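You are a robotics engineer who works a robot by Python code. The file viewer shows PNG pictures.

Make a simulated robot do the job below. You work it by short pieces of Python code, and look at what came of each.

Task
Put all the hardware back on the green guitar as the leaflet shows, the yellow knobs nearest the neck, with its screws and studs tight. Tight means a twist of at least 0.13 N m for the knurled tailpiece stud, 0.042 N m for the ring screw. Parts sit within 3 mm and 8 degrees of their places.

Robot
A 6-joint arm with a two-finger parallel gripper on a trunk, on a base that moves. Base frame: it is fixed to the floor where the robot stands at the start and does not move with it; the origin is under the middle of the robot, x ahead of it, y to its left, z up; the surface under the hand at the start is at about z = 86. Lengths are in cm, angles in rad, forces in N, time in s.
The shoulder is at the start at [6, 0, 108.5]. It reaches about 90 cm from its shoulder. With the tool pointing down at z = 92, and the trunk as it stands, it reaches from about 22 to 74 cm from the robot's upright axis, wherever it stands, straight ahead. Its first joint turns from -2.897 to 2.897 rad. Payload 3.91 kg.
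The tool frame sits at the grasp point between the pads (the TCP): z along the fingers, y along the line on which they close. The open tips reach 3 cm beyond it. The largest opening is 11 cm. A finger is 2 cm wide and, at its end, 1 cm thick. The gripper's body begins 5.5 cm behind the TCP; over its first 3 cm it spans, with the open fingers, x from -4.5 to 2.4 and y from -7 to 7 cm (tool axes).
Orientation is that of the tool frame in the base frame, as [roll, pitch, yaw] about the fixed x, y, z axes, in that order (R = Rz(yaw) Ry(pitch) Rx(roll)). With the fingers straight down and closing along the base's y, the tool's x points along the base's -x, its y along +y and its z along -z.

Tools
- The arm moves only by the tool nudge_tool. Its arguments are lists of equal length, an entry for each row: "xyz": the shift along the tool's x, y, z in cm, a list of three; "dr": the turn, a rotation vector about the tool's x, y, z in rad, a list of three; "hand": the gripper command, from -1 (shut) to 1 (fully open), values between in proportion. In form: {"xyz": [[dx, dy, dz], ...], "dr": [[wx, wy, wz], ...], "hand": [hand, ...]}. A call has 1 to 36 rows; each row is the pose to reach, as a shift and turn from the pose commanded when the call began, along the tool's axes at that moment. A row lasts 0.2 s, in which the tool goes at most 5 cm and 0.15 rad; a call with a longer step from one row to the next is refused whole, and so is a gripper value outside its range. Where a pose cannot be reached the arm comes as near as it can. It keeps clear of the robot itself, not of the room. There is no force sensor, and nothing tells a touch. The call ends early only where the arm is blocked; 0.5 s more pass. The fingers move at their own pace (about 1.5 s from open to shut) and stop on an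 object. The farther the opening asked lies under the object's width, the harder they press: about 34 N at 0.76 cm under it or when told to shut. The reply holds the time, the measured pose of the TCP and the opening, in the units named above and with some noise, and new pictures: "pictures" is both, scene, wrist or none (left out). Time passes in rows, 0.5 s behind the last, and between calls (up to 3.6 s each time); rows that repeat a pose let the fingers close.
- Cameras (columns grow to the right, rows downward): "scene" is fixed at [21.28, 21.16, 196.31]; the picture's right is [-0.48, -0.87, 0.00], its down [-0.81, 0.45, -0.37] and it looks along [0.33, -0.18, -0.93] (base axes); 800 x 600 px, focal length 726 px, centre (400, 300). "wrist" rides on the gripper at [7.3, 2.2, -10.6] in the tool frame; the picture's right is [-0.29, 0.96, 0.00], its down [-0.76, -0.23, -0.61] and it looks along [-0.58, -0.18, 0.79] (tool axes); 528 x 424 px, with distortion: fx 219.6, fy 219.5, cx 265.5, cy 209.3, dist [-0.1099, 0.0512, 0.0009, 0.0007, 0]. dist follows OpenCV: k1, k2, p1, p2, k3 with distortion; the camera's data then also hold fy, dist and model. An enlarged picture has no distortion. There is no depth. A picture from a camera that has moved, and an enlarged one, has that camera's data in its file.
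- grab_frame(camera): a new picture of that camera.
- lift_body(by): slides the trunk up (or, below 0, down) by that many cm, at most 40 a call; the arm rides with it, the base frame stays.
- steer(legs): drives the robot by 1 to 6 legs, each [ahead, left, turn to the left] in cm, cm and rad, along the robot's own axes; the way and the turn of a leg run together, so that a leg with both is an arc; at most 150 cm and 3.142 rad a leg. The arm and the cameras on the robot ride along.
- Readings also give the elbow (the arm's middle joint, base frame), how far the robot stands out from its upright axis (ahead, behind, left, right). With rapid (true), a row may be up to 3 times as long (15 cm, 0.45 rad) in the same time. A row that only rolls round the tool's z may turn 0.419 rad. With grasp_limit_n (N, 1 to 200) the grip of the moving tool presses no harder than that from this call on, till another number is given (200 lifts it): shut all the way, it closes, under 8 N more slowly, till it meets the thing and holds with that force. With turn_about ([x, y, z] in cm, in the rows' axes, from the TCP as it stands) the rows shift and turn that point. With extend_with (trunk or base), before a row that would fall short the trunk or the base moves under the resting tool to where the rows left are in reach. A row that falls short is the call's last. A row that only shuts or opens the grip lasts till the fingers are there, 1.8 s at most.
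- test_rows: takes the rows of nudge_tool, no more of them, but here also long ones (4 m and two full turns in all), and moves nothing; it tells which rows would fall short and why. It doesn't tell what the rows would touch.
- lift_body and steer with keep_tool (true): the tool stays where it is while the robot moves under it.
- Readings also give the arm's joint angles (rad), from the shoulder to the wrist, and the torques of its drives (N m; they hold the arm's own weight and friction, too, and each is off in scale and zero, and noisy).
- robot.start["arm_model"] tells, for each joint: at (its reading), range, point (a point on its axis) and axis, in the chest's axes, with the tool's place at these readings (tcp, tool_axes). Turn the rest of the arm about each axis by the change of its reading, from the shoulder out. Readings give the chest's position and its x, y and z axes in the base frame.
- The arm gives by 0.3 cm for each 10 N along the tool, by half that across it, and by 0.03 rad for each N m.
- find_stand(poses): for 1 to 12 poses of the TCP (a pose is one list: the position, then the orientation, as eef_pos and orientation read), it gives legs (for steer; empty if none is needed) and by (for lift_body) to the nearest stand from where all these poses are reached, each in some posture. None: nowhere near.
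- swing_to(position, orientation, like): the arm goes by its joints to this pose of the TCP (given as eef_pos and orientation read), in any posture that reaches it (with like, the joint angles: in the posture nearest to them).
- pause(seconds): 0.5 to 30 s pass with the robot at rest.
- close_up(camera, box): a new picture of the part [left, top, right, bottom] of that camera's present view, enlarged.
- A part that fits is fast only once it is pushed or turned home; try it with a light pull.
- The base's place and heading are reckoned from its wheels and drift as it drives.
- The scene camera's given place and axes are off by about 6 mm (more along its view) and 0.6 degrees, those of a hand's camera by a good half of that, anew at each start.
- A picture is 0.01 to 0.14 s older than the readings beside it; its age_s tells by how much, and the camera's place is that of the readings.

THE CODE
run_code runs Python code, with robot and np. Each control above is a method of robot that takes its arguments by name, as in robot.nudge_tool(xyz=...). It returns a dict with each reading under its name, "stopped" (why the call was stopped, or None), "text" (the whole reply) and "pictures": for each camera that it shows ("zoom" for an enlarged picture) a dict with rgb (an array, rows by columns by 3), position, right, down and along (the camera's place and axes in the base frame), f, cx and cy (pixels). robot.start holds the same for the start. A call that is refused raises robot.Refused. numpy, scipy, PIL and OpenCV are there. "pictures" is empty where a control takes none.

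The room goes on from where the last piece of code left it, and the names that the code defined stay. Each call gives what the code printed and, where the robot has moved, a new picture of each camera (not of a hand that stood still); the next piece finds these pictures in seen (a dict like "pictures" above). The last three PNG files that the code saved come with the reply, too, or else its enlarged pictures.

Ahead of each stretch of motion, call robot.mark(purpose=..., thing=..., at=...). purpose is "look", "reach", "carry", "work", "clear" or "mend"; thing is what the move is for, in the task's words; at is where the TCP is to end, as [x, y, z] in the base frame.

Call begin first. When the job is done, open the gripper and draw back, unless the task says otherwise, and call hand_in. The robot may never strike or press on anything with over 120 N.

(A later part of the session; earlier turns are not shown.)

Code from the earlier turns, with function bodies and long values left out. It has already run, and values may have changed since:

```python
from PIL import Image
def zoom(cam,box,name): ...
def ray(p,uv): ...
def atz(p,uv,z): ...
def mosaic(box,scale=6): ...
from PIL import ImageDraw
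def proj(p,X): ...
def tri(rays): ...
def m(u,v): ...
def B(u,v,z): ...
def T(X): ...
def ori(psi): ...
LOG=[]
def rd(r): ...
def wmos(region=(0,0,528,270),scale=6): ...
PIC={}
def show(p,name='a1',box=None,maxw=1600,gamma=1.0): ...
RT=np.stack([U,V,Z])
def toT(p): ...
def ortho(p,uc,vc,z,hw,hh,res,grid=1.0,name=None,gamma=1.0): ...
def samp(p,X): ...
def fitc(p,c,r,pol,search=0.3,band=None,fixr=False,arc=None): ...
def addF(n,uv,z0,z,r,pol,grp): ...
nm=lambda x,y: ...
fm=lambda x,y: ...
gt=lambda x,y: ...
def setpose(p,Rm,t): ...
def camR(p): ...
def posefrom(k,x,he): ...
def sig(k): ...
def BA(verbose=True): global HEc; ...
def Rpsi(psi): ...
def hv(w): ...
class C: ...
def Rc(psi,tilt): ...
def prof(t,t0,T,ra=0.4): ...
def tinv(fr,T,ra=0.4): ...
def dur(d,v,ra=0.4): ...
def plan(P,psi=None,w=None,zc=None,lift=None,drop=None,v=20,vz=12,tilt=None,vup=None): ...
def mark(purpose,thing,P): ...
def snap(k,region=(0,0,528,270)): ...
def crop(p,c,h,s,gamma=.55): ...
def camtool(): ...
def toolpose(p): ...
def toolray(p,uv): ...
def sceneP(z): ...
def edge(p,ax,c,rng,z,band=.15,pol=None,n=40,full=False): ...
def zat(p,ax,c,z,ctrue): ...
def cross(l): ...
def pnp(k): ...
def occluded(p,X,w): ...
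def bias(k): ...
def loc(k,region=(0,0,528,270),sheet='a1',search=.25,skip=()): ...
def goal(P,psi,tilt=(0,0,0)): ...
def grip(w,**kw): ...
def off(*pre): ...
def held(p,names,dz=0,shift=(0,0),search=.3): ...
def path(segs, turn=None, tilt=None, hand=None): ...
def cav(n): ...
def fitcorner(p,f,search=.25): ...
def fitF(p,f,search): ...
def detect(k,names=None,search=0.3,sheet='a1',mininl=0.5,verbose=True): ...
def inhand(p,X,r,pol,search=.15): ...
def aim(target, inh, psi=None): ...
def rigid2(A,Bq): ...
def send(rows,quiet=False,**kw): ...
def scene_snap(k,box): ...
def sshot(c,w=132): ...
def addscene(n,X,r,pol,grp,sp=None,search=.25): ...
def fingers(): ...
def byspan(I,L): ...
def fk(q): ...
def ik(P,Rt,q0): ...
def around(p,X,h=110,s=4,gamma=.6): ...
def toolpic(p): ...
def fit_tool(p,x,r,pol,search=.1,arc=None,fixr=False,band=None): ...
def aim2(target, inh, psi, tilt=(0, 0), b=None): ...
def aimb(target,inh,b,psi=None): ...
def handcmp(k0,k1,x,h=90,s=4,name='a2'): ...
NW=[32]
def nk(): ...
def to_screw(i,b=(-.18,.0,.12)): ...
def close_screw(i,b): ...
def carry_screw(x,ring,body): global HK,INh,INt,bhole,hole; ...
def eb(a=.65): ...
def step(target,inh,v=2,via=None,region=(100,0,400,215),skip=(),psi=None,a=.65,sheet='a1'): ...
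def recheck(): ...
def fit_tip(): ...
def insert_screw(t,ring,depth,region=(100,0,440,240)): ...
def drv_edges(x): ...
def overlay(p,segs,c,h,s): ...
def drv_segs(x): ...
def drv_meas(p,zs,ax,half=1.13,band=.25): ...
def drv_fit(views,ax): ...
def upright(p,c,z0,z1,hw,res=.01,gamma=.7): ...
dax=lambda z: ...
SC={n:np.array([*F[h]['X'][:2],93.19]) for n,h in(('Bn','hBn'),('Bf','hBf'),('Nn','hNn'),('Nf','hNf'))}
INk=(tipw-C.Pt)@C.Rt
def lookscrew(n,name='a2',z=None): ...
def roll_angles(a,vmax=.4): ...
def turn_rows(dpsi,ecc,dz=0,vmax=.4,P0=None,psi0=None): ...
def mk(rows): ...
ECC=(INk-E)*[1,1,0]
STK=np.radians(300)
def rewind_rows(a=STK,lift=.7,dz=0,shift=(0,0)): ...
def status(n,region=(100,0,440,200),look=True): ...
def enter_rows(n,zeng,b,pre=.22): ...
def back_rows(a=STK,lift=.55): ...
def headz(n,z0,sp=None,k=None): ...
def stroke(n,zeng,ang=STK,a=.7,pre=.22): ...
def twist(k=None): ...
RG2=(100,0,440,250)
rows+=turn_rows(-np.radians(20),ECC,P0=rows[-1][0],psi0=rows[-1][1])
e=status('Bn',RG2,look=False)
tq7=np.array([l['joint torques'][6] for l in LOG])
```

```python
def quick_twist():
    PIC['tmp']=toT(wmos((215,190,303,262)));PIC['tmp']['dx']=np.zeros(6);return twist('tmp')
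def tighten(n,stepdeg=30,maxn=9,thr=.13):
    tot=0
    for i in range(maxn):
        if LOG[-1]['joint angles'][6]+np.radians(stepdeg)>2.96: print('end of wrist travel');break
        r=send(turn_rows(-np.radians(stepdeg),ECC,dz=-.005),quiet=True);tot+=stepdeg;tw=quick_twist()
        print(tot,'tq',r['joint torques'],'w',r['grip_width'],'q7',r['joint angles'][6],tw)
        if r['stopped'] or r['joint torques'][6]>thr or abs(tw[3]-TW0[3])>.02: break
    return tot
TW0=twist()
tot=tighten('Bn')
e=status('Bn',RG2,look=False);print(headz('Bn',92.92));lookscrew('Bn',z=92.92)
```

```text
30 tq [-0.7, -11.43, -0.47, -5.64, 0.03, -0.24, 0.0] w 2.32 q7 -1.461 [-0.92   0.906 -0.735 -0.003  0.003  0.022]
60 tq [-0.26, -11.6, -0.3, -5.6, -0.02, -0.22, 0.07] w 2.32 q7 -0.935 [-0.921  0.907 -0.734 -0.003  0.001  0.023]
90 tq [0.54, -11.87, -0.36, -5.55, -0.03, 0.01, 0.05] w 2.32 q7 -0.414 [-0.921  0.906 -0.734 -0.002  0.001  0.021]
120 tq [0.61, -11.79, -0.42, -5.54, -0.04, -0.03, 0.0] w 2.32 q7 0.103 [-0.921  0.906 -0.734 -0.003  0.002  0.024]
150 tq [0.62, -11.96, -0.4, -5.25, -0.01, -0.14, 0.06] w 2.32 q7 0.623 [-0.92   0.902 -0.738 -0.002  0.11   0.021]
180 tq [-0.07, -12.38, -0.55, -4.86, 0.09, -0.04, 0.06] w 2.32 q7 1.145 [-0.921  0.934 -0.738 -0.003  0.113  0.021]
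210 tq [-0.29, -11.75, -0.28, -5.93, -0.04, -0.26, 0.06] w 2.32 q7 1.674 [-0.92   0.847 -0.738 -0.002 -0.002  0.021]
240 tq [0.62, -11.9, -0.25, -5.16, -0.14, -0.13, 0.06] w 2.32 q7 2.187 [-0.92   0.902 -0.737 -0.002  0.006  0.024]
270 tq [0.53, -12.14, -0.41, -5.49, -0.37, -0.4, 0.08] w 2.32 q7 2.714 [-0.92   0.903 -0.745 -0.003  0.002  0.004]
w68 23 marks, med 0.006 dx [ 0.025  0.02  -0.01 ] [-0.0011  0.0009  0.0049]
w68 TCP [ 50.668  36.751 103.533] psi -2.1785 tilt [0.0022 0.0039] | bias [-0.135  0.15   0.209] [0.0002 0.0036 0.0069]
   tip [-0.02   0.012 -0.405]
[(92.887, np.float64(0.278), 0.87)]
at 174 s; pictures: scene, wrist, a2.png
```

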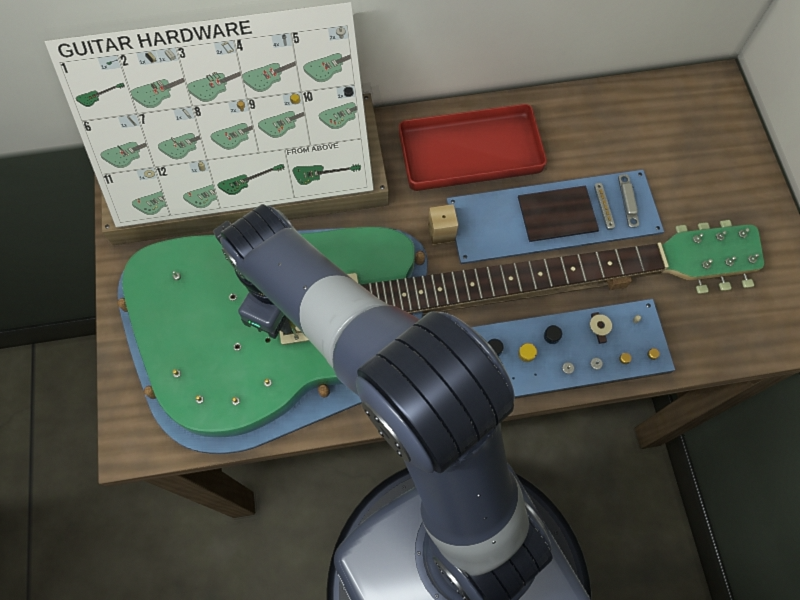

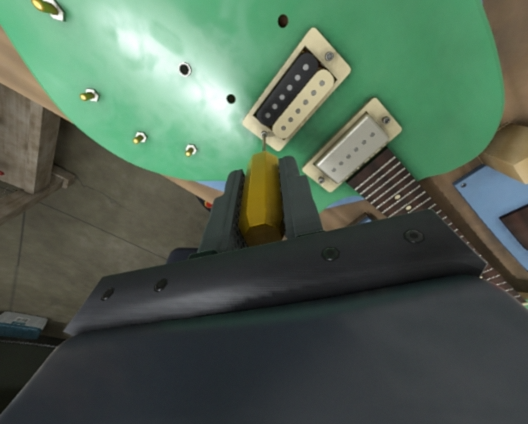

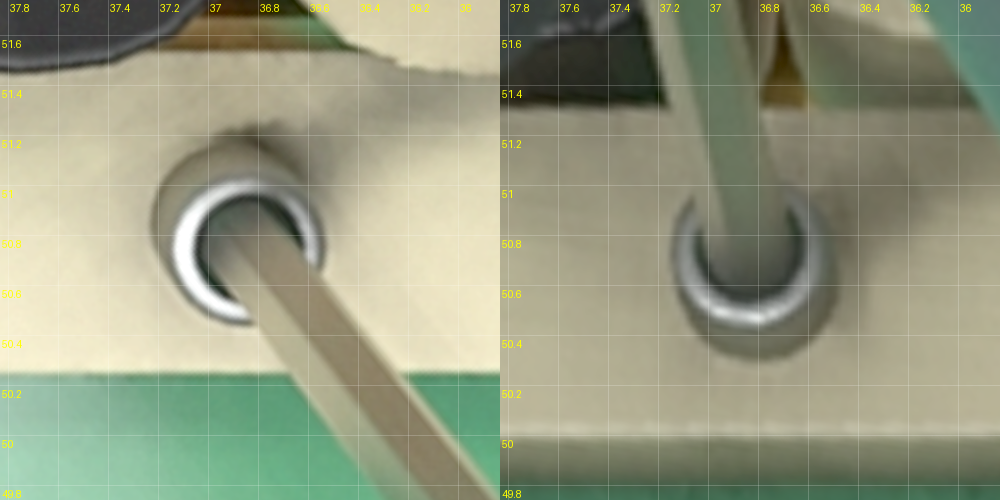

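```python
print('key vertex',(np.degrees(C.psi)-7.5)%60)
r=send(back_rows(a=np.pi,lift=.65))
e=status('Bn',RG2,look=False);sp=sshot(SC['Bn']);print(headz('Bn',92.9,sp))
c=SC['Bn'];Image.fromarray(np.hstack([ortho(q,c[0],c[1],92.9,.7,.7,.0025,grid=.2,gamma=.7) for q in(PIC['w%d'%NW[0]],sp)])).save('a2.png')
```

```text
key vertex 47.2819603491258
t 176.7 rows 12 eef [ 50.9   36.85 103.96] eef-cmd [-0.05  0.01 -0.01] w 2.32 q7 -0.414 tq [0.34, -13.93, -0.4, -6.05, -0.08, 0.11, 0.04] stopped None
w69 15 marks, med 0.005 dx [0.004 0.024 0.021] [ 0.002  -0.0001 -0.007 ]
w69 TCP [ 50.865  36.881 104.026] psi 0.9438 tilt [ 0.0038 -0.0013] | bias [-0.085  0.041  0.052] [ 0.0018 -0.0017 -0.0123]
   tip [0.034 0.018 0.089]
[(92.862, np.float64(0.282), 0.74), (92.896, np.float64(0.285), 0.79), array([50.738, 36.834, 92.899])]
at 177 s; pictures: scene, wrist, a2.png
```

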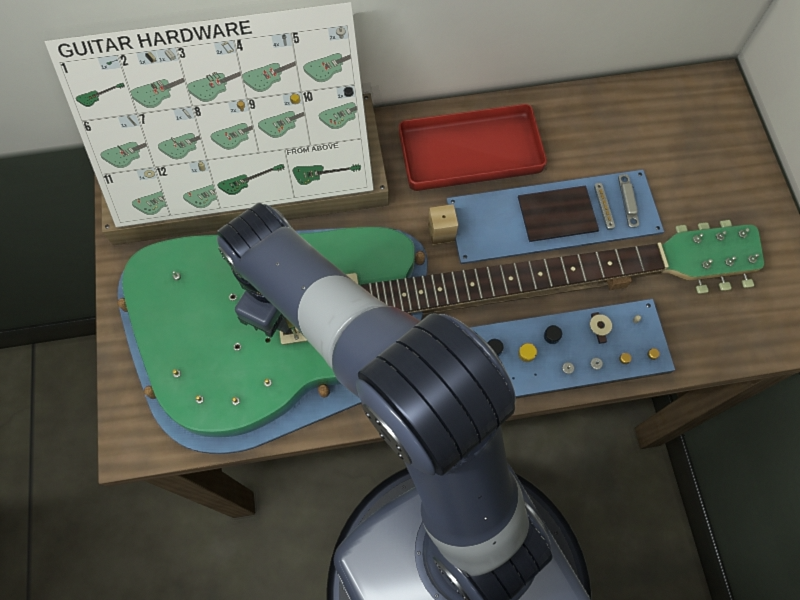

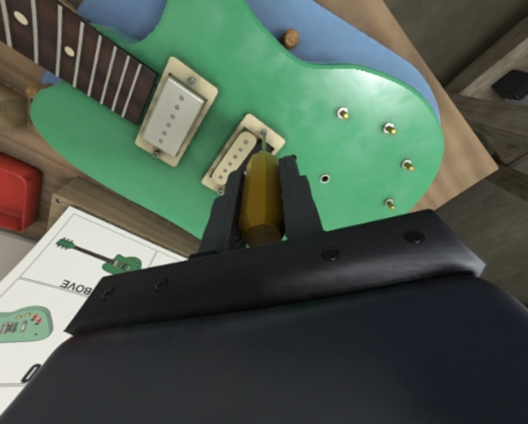

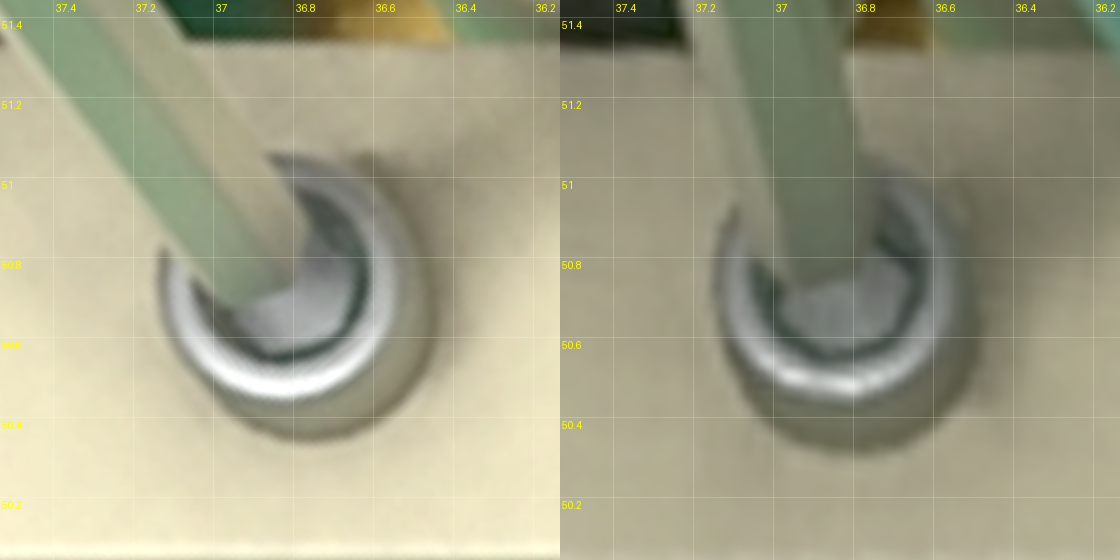

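```python
rows=enter_rows('Bn',-.41,eb(.7),pre=.26);rows+=turn_rows(-np.radians(25),ECC,P0=rows[-1][0],psi0=rows[-1][1])
r=send(rows);e=status('Bn',RG2,look=False);print(twist())
TW0=twist()
if r['joint torques'][6]<.13 and e[2]<-.36: tot=tighten('Bn',maxn=3)
e=status('Bn',RG2,look=False);print(headz('Bn',92.9));lookscrew('Bn',z=92.9)
```

```text
t 178.7 rows 8 eef [ 50.81  36.72 103.58] eef-cmd [-0.17 -0.02  0.36] w 2.32 q7 0.012 tq [0.62, -11.09, -0.43, -4.71, 0.01, -0.09, 0.01] stopped None
w70 12 marks, med 0.003 dx [ 0.047 -0.089 -0.037] [-0.001  -0.0003  0.0001]
w70 TCP [ 50.883  36.771 103.534] psi 0.5209 tilt [ 0.0061 -0.0014] | bias [-0.09   0.027  0.314] [ 0.0041 -0.0018  0.0011]
   tip [ 0.033 -0.02  -0.404]
[-0.919  0.902 -0.738  0.002  0.001  0.021]
30 tq [0.39, -10.83, -0.3, -4.72, -0.45, 0.09, 0.1] w 2.32 q7 0.525 [-0.921  0.938 -0.735 -0.002  0.113  0.021]
60 tq [0.6, -10.97, -0.33, -5.05, -0.36, -0.32, 0.02] w 2.32 q7 1.056 [-0.921  0.904 -0.737 -0.002  0.106  0.018]
90 tq [0.37, -10.95, -0.45, -5.1, -0.38, -0.37, 0.05] w 2.32 q7 1.578 [-0.921  0.848 -0.738 -0.002  0.312  0.017]
w71 16 marks, med 0.007 dx [-0.072  0.007 -0.018] [-0.0012  0.0022  0.0067]
w71 TCP [ 50.787  36.677 103.512] psi -1.0426 tilt [0.002  0.0031] | bias [-0.146  0.127  0.308] [-0.      0.0028  0.0084]
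   tip [-0.015 -0.017 -0.425]
[(92.817, np.float64(0.276), 0.88)]
at 181 s; pictures: scene, wrist, a2.png
```

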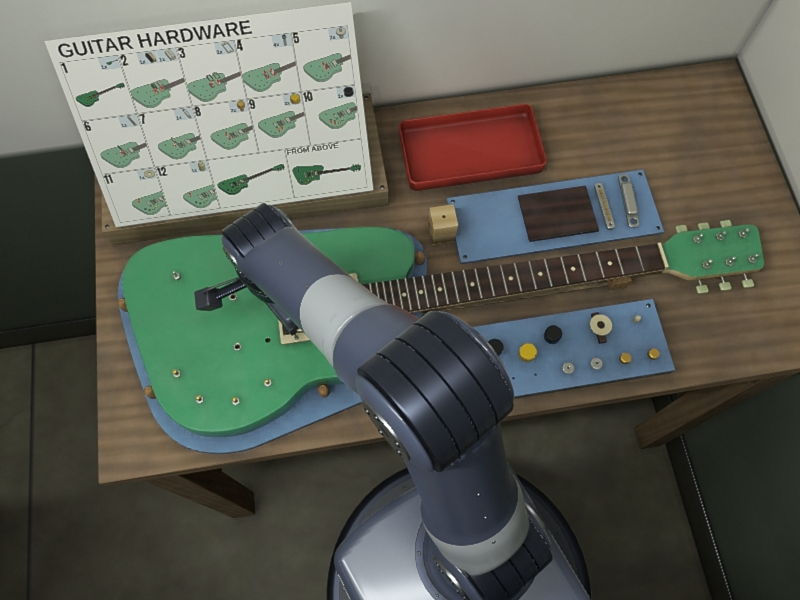

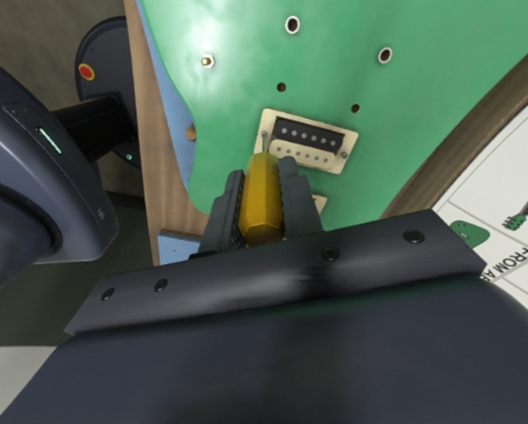

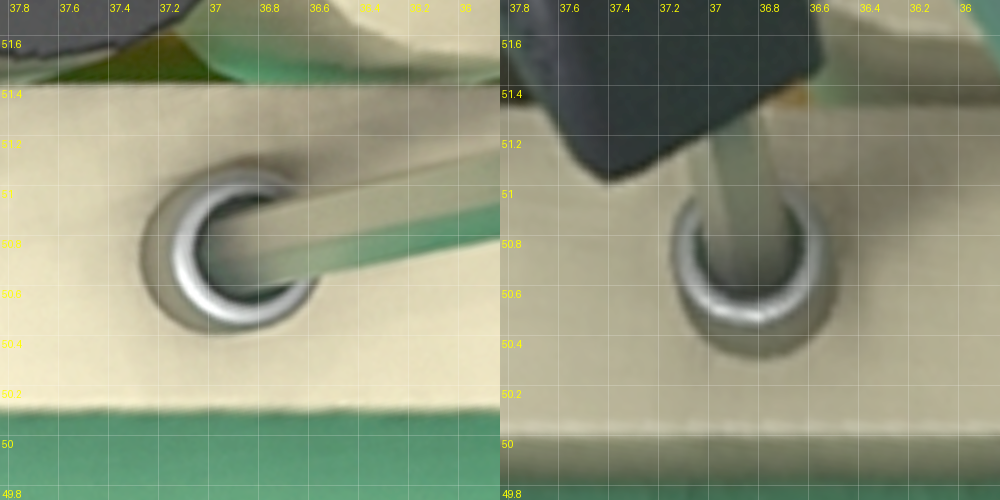

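```python
def tighten(n,stepdeg=30,maxn=9,thr=.13):
    tot=0
    for i in range(maxn):
        if LOG[-1]['joint angles'][6]+np.radians(stepdeg)>2.97: print('end of wrist travel');break
        r=send(turn_rows(-np.radians(stepdeg),ECC,dz=-.003),quiet=True);tot+=stepdeg;tw=quick_twist()
        print(tot,'tq',r['joint torques'],'w',r['grip_width'],'q7',r['joint angles'][6],'twist',tw[3],'z',round(float((RT@np.array(r['eef_pos']))[2]),2))
        if r['stopped'] or r['joint torques'][6]>thr or abs(tw[3]-TW0[3])>.02: break
    return tot
tot=tighten('Bn',stepdeg=39,maxn=2)
e=status('Bn',RG2,look=False);print(headz('Bn',92.88,sshot(SC['Bn'])));lookscrew('Bn',z=92.87)
```

```text
39 tq [0.49, -11.42, -0.52, -4.41, -0.15, -0.26, 0.05] w 2.32 q7 2.257 twist -0.002 z 103.63
78 tq [0.42, -11.61, -0.56, -4.48, -0.15, -0.23, 0.08] w 2.32 q7 2.946 twist -0.002 z 103.61
w72 25 marks, med 0.006 dx [-0.067  0.049 -0.027] [0.0005 0.0005 0.0022]
w72 TCP [ 50.644  36.781 103.537] psi -2.4106 tilt [0.0017 0.0028] | bias [-0.114  0.214  0.338] [-0.0003  0.0024  0.0017]
   tip [-0.018  0.011 -0.401]
[(92.906, np.float64(0.28), 0.89), (92.889, np.float64(0.283), 0.8), array([50.74 , 36.841, 92.899])]
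at 183 s; pictures: scene, wrist, a2.png
```

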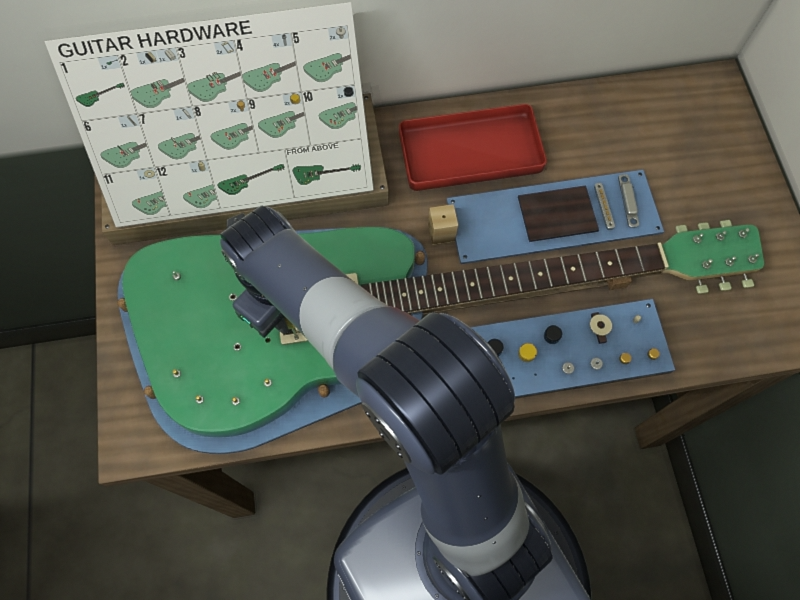

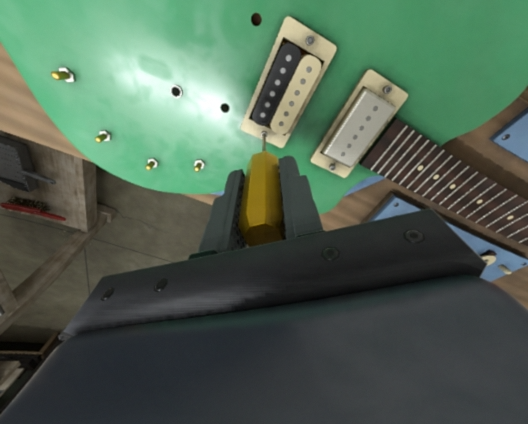

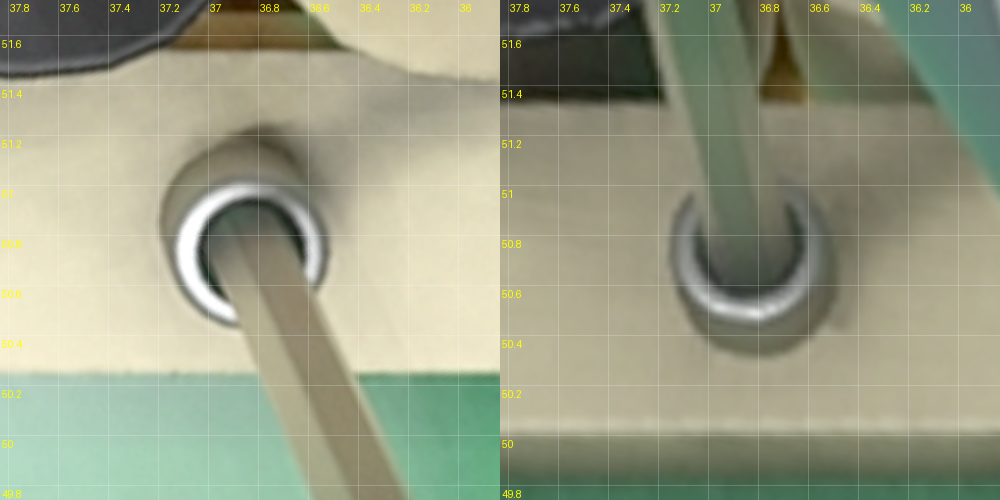

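```python
print('key vertex',(np.degrees(C.psi)-7.5)%60)
r=send(back_rows(lift=1.2))
e=status('Bn',RG2,look=False);sp=sshot(SC['Bn']);print(headz('Bn',92.9,sp))
def sock(n,z,qs,name='a2'):
    c=SC[n];ims=[]
    for q in qs:
        im=Image.fromarray(ortho(q,c[0],c[1],z,.5,.5,.0018,grid=0,gamma=.8));d=ImageDraw.Draw(im);h=im.size[0]/2
        for a in range(0,360,30):
            s,co=np.sin(np.radians(a)),np.cos(np.radians(a));d.line([h-s*h*.75,h-co*h*.75,h-s*h*.95,h-co*h*.95],fill=(255,0,0));d.text((h-s*h*.88,h-co*h*.88),str(a),fill=(0,0,255))
        ims.append(np.array(im))
    Image.fromarray(np.hstack(ims)).save(name+'.png')
sock('Bn',92.78,(PIC['w%d'%NW[0]],sp))
```

```text
key vertex 34.2819603491258
t 186.9 rows 17 eef [ 50.63  36.57 104.56] eef-cmd [-0.09 -0.13  0.16] w 2.32 q7 -2.279 tq [0.7, -12.56, -0.5, -6.55, 0.0, 0.02, -0.03] stopped None
w73 21 marks, med 0.004 dx [-0.032  0.002 -0.042] [-0.0001  0.0006 -0.0011]
w73 TCP [ 50.664  36.818 104.474] psi 2.8195 tilt [ 0.0031 -0.0028] | bias [-0.056  0.116  0.075] [ 0.001  -0.0032 -0.0042]
   tip [ 0.046 -0.059  0.537]
[(92.915, np.float64(0.284), 1.0), (92.884, np.float64(0.284), 0.97), array([50.742, 36.838, 92.896])]
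at 187 s; pictures: scene, wrist, a2.png
```

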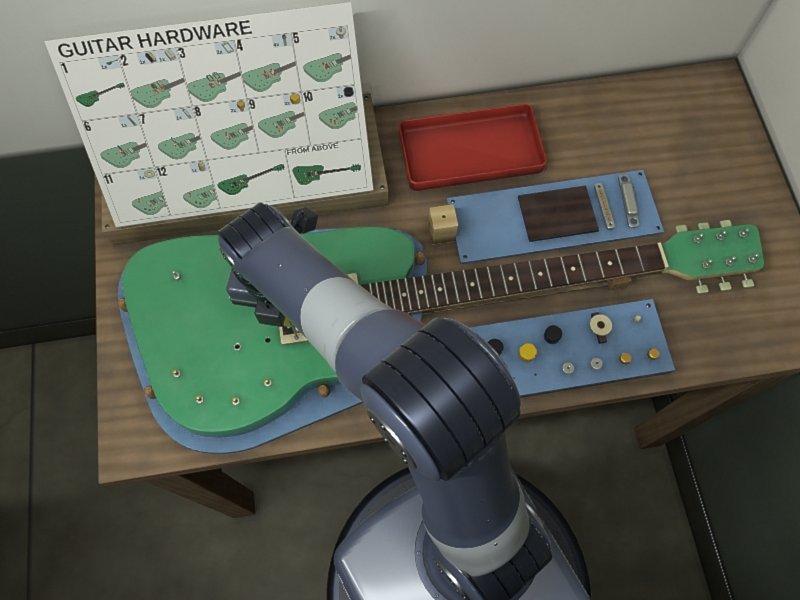

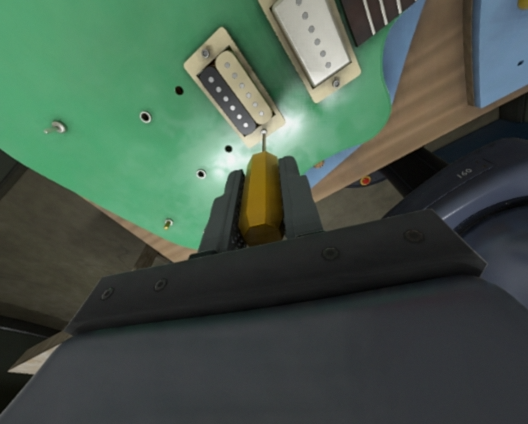

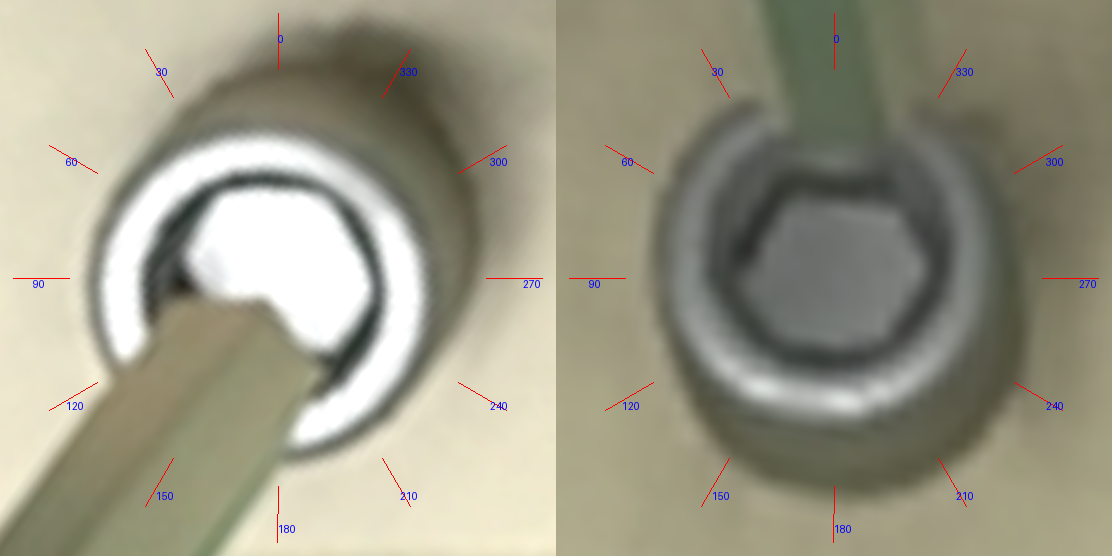

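```python
def sock(n,items,name='a2',res=.0025):
    c=SC[n];ims=[]
    for q,z,lab in items:
        im=Image.fromarray(ortho(q,c[0],c[1],z,.5,.5,res,grid=0,gamma=1.));d=ImageDraw.Draw(im);h=im.size[0]/2
        for a in range(0,360,30):
            s,co=np.sin(np.radians(a)),np.cos(np.radians(a));d.line([h-s*h*.75,h-co*h*.75,h-s*h*.95,h-co*h*.95],fill=(255,0,0));d.text((h-s*h*.88,h-co*h*.88),str(a),fill=(0,0,255))
        d.text((3,3),lab,fill=(255,0,0));ims.append(np.array(im))
    while len(ims)>3 and len(ims)%4: ims.append(ims[0]*0)
    rows_=[np.hstack(ims[i:i+4]) for i in range(0,len(ims),4)]
    Image.fromarray(np.vstack(rows_)).save(name+'.png')
sock('Bn',[(PIC[k],z-.13,'%s key %.1f'%(k,(np.degrees(PIC[k]['cmd'][1])-7.5)%60)) for k,z in(('w54',93.19),('w59',93.12),('w62',93.055),('w64',93.0),('w66',92.95),('w69',92.9),('w73',92.9))]+[(sp,92.77,'scene now')])
Image.fromarray(ortho(toolpic(PIC['w73']),-INk[0],INk[1],-INk[2],.6,.6,.0015,grid=.1)).save('a3.png')
```

```text
at 187 s; pictures: a2.png, a3.png
```

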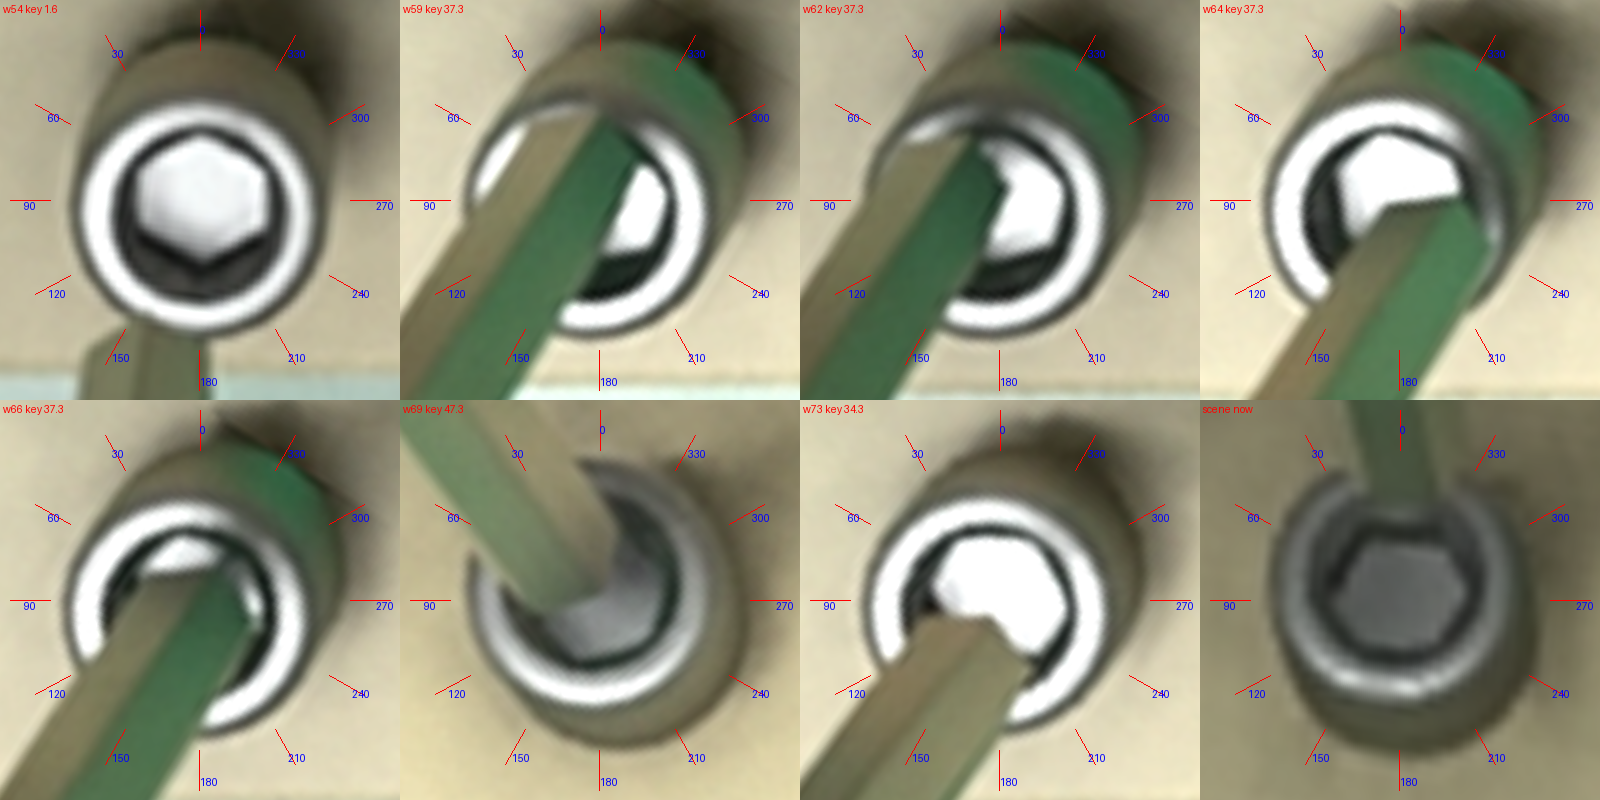

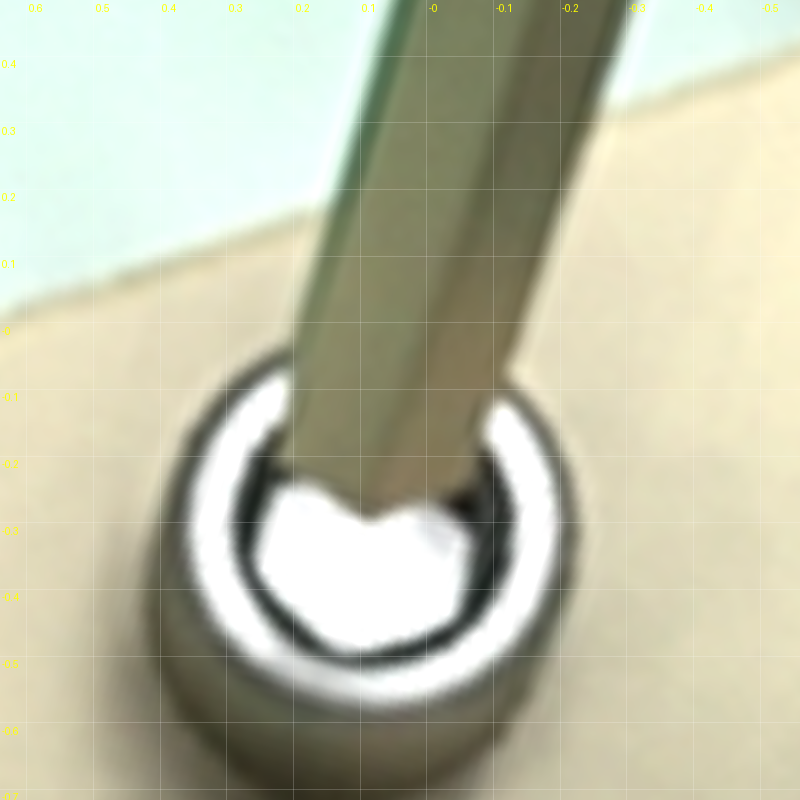

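```python
def tq(n=5):
    v=[LOG[-1]['joint torques'][6]]
    for i in range(n-1): v.append(rd(robot.pause(seconds=.5))['joint torques'][6])
    return np.array(v)
c=SC['Bn'];b=eb(.7);psi=C.psi+np.radians(23)
g1=aim2([c[0],c[1],c[2]-.1],INk,psi+C.rb[2],C.tilt[:2]+C.rb[:2],b);g2=aim2([c[0],c[1],c[2]-.41-.33],INk,psi+C.rb[2],C.tilt[:2]+C.rb[:2],b)
mark('work','ring screw',g2['P'])
r=send(path([(g1['P'],1.5,0),(g2['P'],1.5,0)],turn=(psi,0,0)))
e=status('Bn',RG2,look=False);v=tq(5);print('key',(np.degrees(C.psi)-7.5)%60,v,v.mean())
for i in range(4):
    r=send(turn_rows(-np.radians(8),ECC),quiet=True);v=tq(6);print('key',round((np.degrees(C.psi)-7.5)%60,1),v,round(v.mean(),3),LOG[-1]['joint torques'],LOG[-1]['joint angles'][6])
    if v.mean()>.11: break
e=status('Bn',RG2,look=False);lookscrew('Bn',z=92.9)
```

```text
t 188.9 rows 9 eef [ 50.5   36.72 103.43] eef-cmd [-0.18  0.01  0.3 ] w 2.32 q7 -2.686 tq [0.55, -10.81, -0.43, -4.78, -0.01, -0.41, -0.02] stopped None
w74 24 marks, med 0.003 dx [ 0.02  -0.054  0.019] [-0.0009 -0.0005 -0.0004]
w74 TCP [ 50.675  36.866 103.537] psi 3.2216 tilt [0.0043 0.0042] | bias [-0.     0.161  0.405] [ 0.0022  0.0039 -0.0035]
   tip [ 0.002  0.046 -0.4  ]
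key 57.281960349125825 [-0.02  0.06  0.02  0.01  0.  ] 0.013999999999999999
key 49.3 [0.   0.08 0.09 0.08 0.04 0.07] 0.06 [0.04, -11.01, -0.48, -4.83, -0.11, -0.18, 0.07] -2.546
key 41.3 [0.13 0.06 0.06 0.04 0.02 0.01] 0.053 [-0.03, -11.31, -0.63, -5.2, 0.05, -0.33, 0.01] -2.405
key 33.3 [0.05 0.08 0.01 0.03 0.01 0.04] 0.037 [0.08, -11.14, -0.35, -4.93, 0.03, -0.18, 0.04] -2.267
key 25.3 [ 0.01  0.02 -0.02  0.04  0.02  0.07] 0.023 [-0.03, -11.14, -0.58, -5.09, 0.07, -0.34, 0.07] -2.122
w75 21 marks, med 0.003 dx [-0.076  0.032 -0.025] [ 0.0006 -0.     -0.0006]
w75 TCP [ 50.7    36.929 103.531] psi 2.6633 tilt [0.0027 0.0023] | bias [0.015 0.147 0.399] [ 0.0007  0.0019 -0.0033]
   tip [ 0.015  0.034 -0.407]
at 205 s; pictures: scene, wrist, a2.png
```

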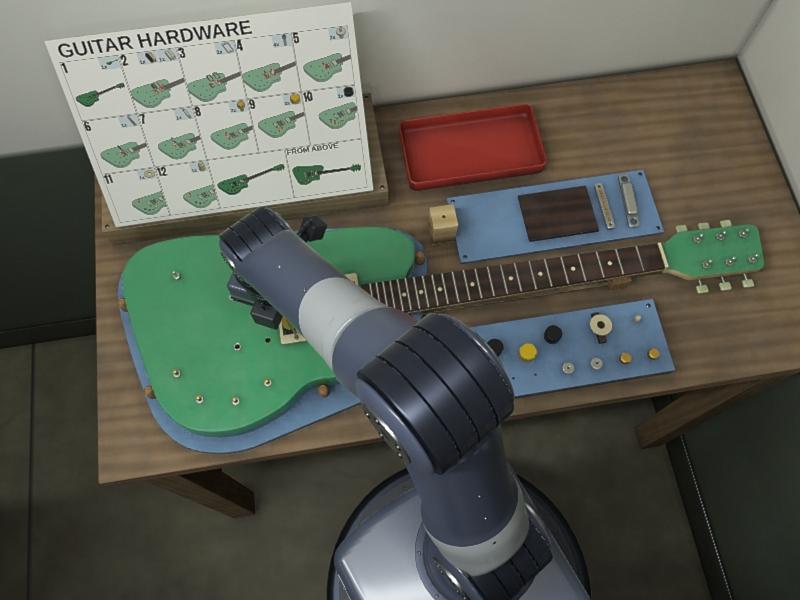

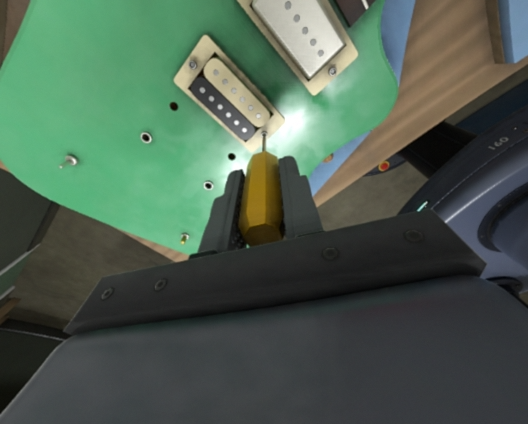

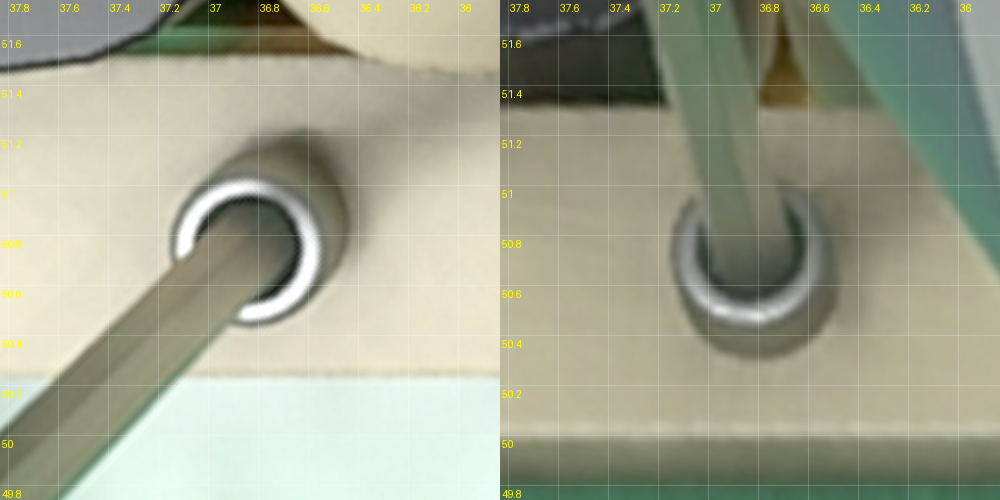

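```python
r=send(plan(C.P+[0,0,1.6],v=3))
e=status('Bn',RG2,look=False);sp2=sshot(SC['Bn']);print(headz('Bn',92.9,sp2))
sock('Bn',[(sp,92.77,'before'),(sp2,92.77,'now'),(PIC['w%d'%NW[0]],92.77,'now wrist')],res=.002)
```

```text
t 206.4 rows 5 eef [ 50.68  36.76 104.8 ] eef-cmd [-0.   -0.02  0.07] w 2.32 q7 -2.124 tq [0.88, -14.0, -0.45, -5.94, -0.09, 0.07, 0.0] stopped None
w76 20 marks, med 0.003 dx [ 0.002 -0.016 -0.046] [ 0.001  -0.0006 -0.0012]
w76 TCP [ 50.743  36.919 104.828] psi 2.6627 tilt [ 0.0058 -0.0013] | bias [0.057 0.138 0.095] [ 0.0037 -0.0017 -0.0038]
   tip [0.095 0.057 0.89 ]
[(92.927, np.float64(0.282), 1.0), (92.887, np.float64(0.284), 1.0), array([50.742, 36.839, 92.9  ])]
at 206 s; pictures: scene, wrist, a2.png
```

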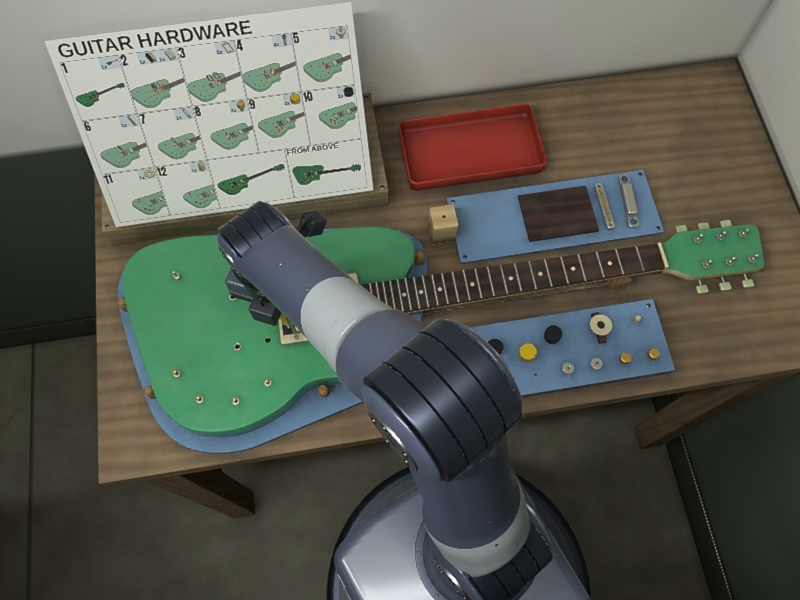

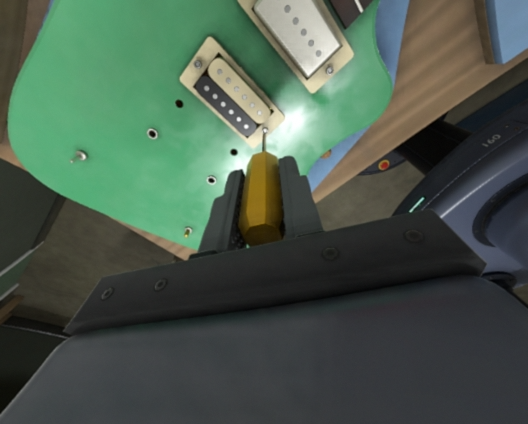

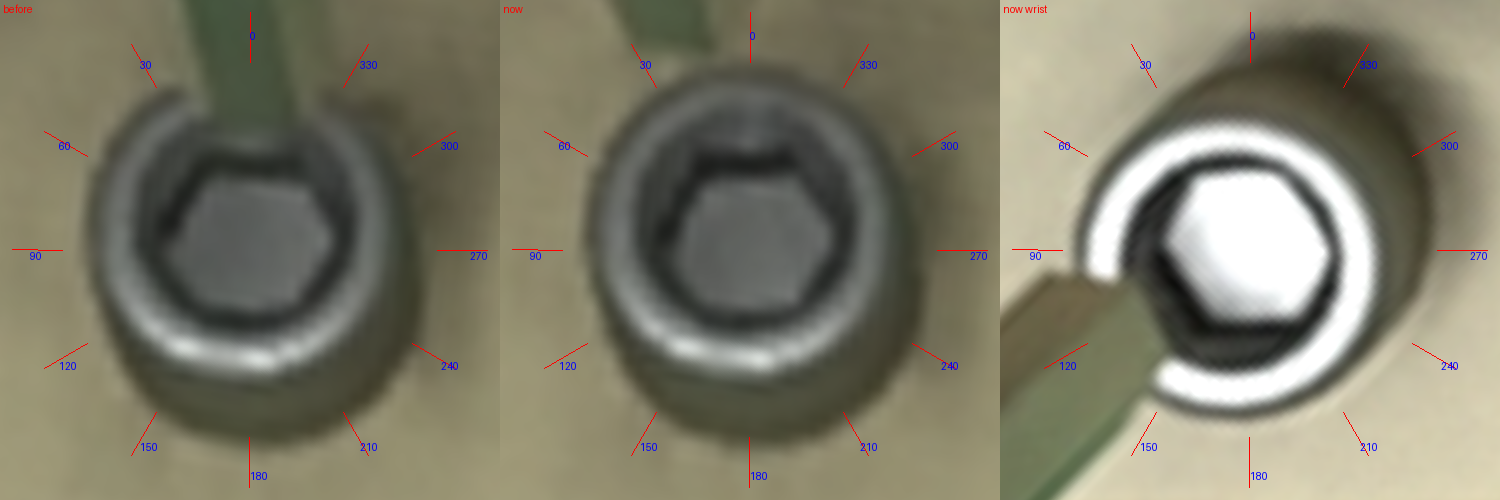

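```python
b=eb(.75)
g1=aimb([c[0],c[1],c[2]-.1],INk,b);g2=aimb([c[0],c[1],c[2]-.41-.3],INk,b)
rows=path([(g1['P'],2,0),(g2['P'],1.5,0)])
rows+=turn_rows(-np.radians(10),ECC,P0=rows[-1][0],psi0=rows[-1][1])
r=send(rows);e=status('Bn',RG2,look=False)
assert e[2]<-.36
v=tq(10);print('key',round((np.degrees(C.psi)-5)%60,1),v,round(v.mean(),3))
for i in range(2):
    if v.mean()>.1: break
    r=send(turn_rows(-np.radians(9),ECC),quiet=True);v=tq(10);print('key',round((np.degrees(C.psi)-5)%60,1),v,round(v.mean(),3),LOG[-1]['joint torques'],LOG[-1]['joint angles'][6])
e=status('Bn',RG2,look=False);print(twist());lookscrew('Bn',z=92.9)
```

```text
t 209.1 rows 11 eef [ 50.57  36.76 103.57] eef-cmd [-0.08  0.02  0.42] w 2.32 q7 -1.946 tq [-0.28, -9.06, -0.38, -3.64, 0.08, 0.33, 0.12] stopped None
w77 19 marks, med 0.003 dx [-0.049  0.036 -0.004] [ 0.0008 -0.0001 -0.0007]
w77 TCP [ 50.685  36.955 103.527] psi 2.4894 tilt [ 0.0008 -0.001 ] | bias [0.036 0.214 0.381] [-0.0012 -0.0013 -0.0026]
   tip [ 0.017  0.027 -0.411]
key 17.8 [0.12 0.04 0.03 0.01 0.03 0.03 0.03 0.   0.03 0.04] 0.036
key 8.8 [ 0.09  0.05  0.01  0.01  0.05  0.05  0.04 -0.01  0.01  0.06] 0.036 [-0.1, -9.7, -0.6, -3.55, 0.11, 0.26, 0.06] -1.791
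key 59.8 [0.08 0.03 0.01 0.   0.06 0.04 0.07 0.04 0.01 0.05] 0.039 [0.06, -9.75, -0.42, -3.66, 0.03, 0.16, 0.05] -1.637
w78 19 marks, med 0.003 dx [ 0.011 -0.055 -0.008] [-0.0003 -0.0001 -0.0005]
w78 TCP [ 50.688  36.925 103.53 ] psi 2.1794 tilt [ 0.0052 -0.0042] | bias [0.009 0.152 0.384] [ 0.0032 -0.0045  0.0015]
   tip [ 0.02   0.029 -0.407]
[-0.917  0.9   -0.741  0.003  0.003  0.021]
at 225 s; pictures: scene, wrist, a2.png
```

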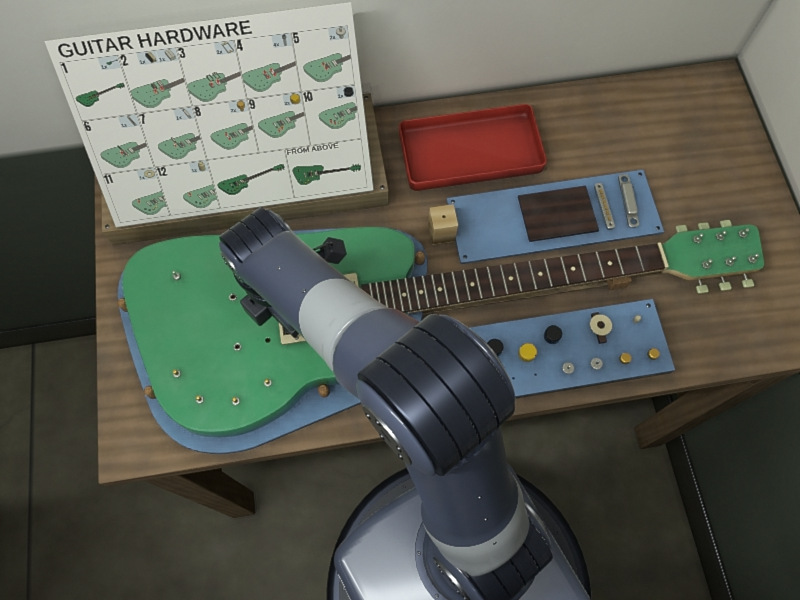

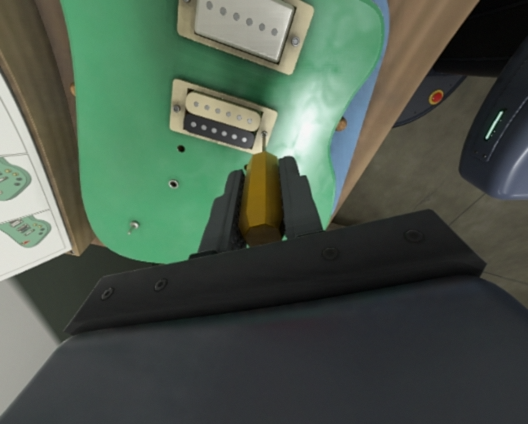

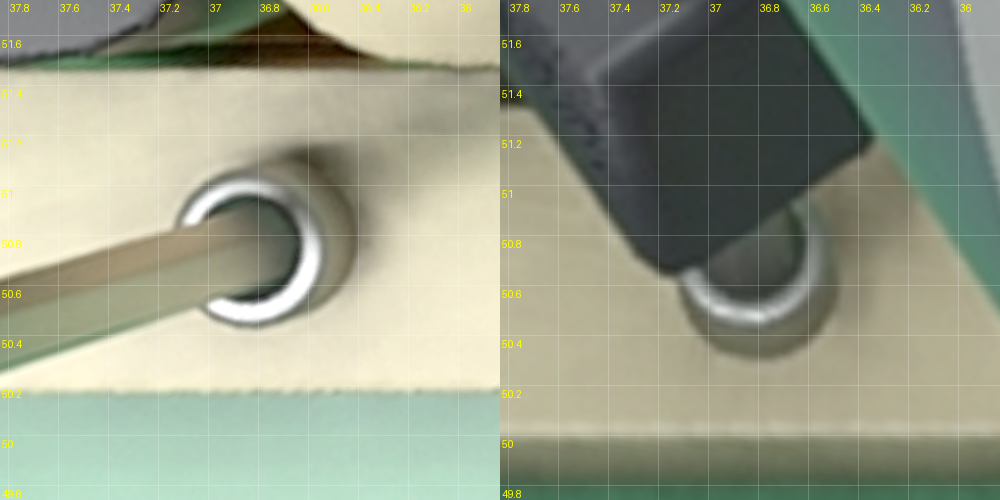

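```python
import inspect
mark('clear','ring screw (bridge pickup, near side)',C.P+[0,0,1.6])
r=send(plan(C.P+[0,0,1.6],v=3))
e=status('Bn',look=False)
k='w%d'%NW[0]
sp=sshot(SC['Bn'])
print(headz('Bn',92.9,sp))
sock('Bn',[(PIC['w77'],92.77,'w77'),(PIC[k],92.77,k),(PIC[k],92.9,k),(sp,92.85,'scene')])
```

```text
t 226.3 rows 5 eef [ 50.65  36.74 104.85] eef-cmd [-0.03 -0.03  0.1 ] w 2.32 q7 -1.637 tq [0.61, -13.29, -0.5, -6.36, 0.0, 0.09, 0.02] stopped None
w79 21 marks, med 0.002 dx [ 0.036 -0.035  0.054] [-0.0003 -0.0005 -0.0017]
w79 TCP [ 50.7    36.97  104.816] psi 2.1788 tilt [ 0.0047 -0.0006] | bias [0.021 0.197 0.07 ] [ 0.0027 -0.0009  0.001 ]
   tip [-0.007  0.068  0.879]
[(92.912, np.float64(0.281), 1.0), (92.887, np.float64(0.284), 0.98), array([50.741, 36.836, 92.901])]
at 226 s; pictures: scene, wrist, a2.png
```

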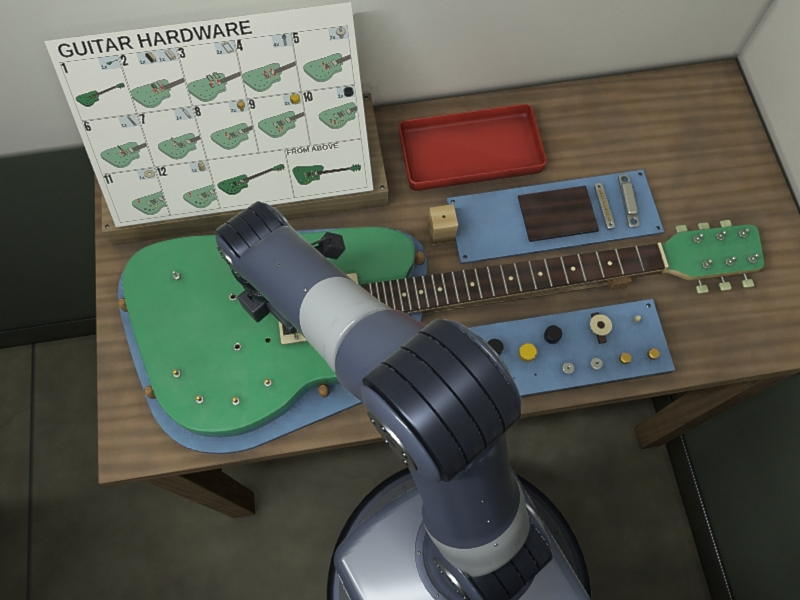

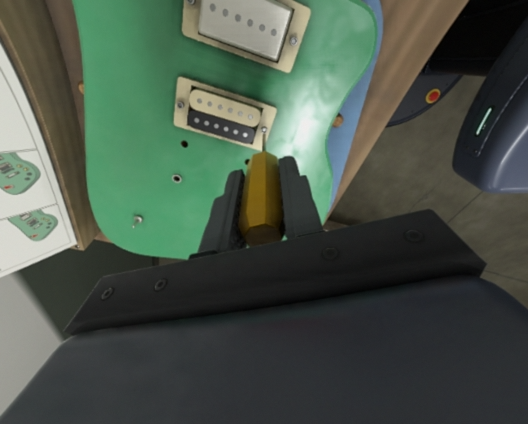

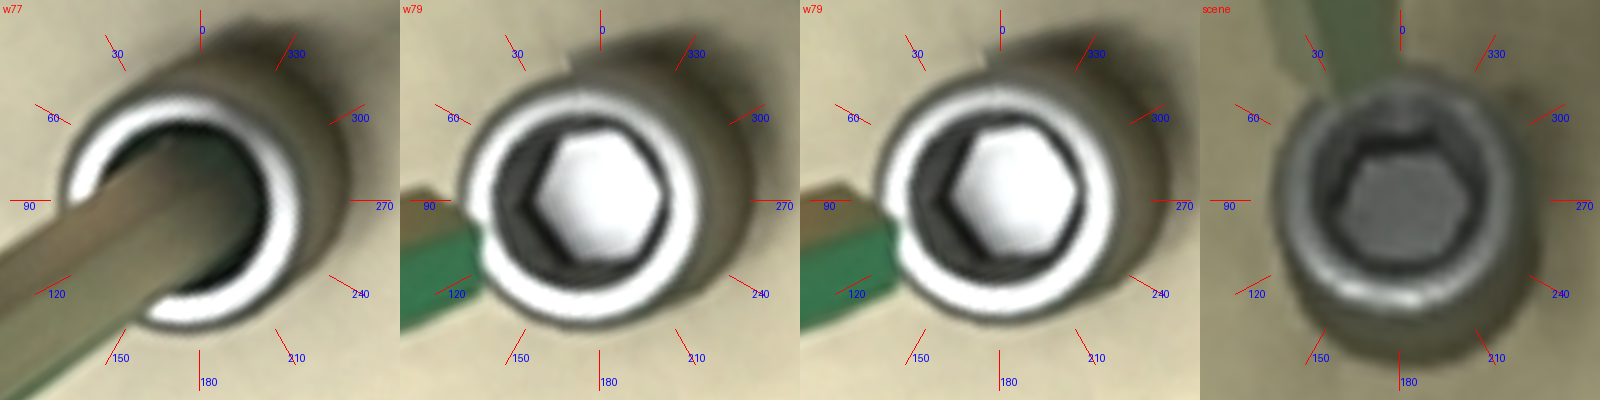

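```python
n='Bn';c=SC[n]
b=np.array([0.0,0.13,0.05])
psi1=C.psi-np.radians(30)
b=eb(.6);print(b)
g0=aim2([c[0],c[1],c[2]+.15],INk,psi1+C.rb[2],tilt=(C.tilt[0]+C.rb[0]*.5,C.tilt[1]),b=b)
print(g0,C.P)
g1=g0['P']+[0,0,-.45];g2=g0['P']+[0,0,-.15-.405-.65]
print(g1,g2)
```

```text
[-0.03923769  0.18210511  0.05817619]
{'P': array([ 50.81963316,  36.73457797, 104.02934011]), 'psi': np.float64(1.6542572795869592), 'tilt': array([0.00071979, 0.00131056, 0.        ])} [ 50.67861151  36.77275223 104.74612657]
[ 50.81963316  36.73457797 103.57934011] [ 50.81963316  36.73457797 102.82434011]
at 226 s; pictures: none, as the robot has not moved
```

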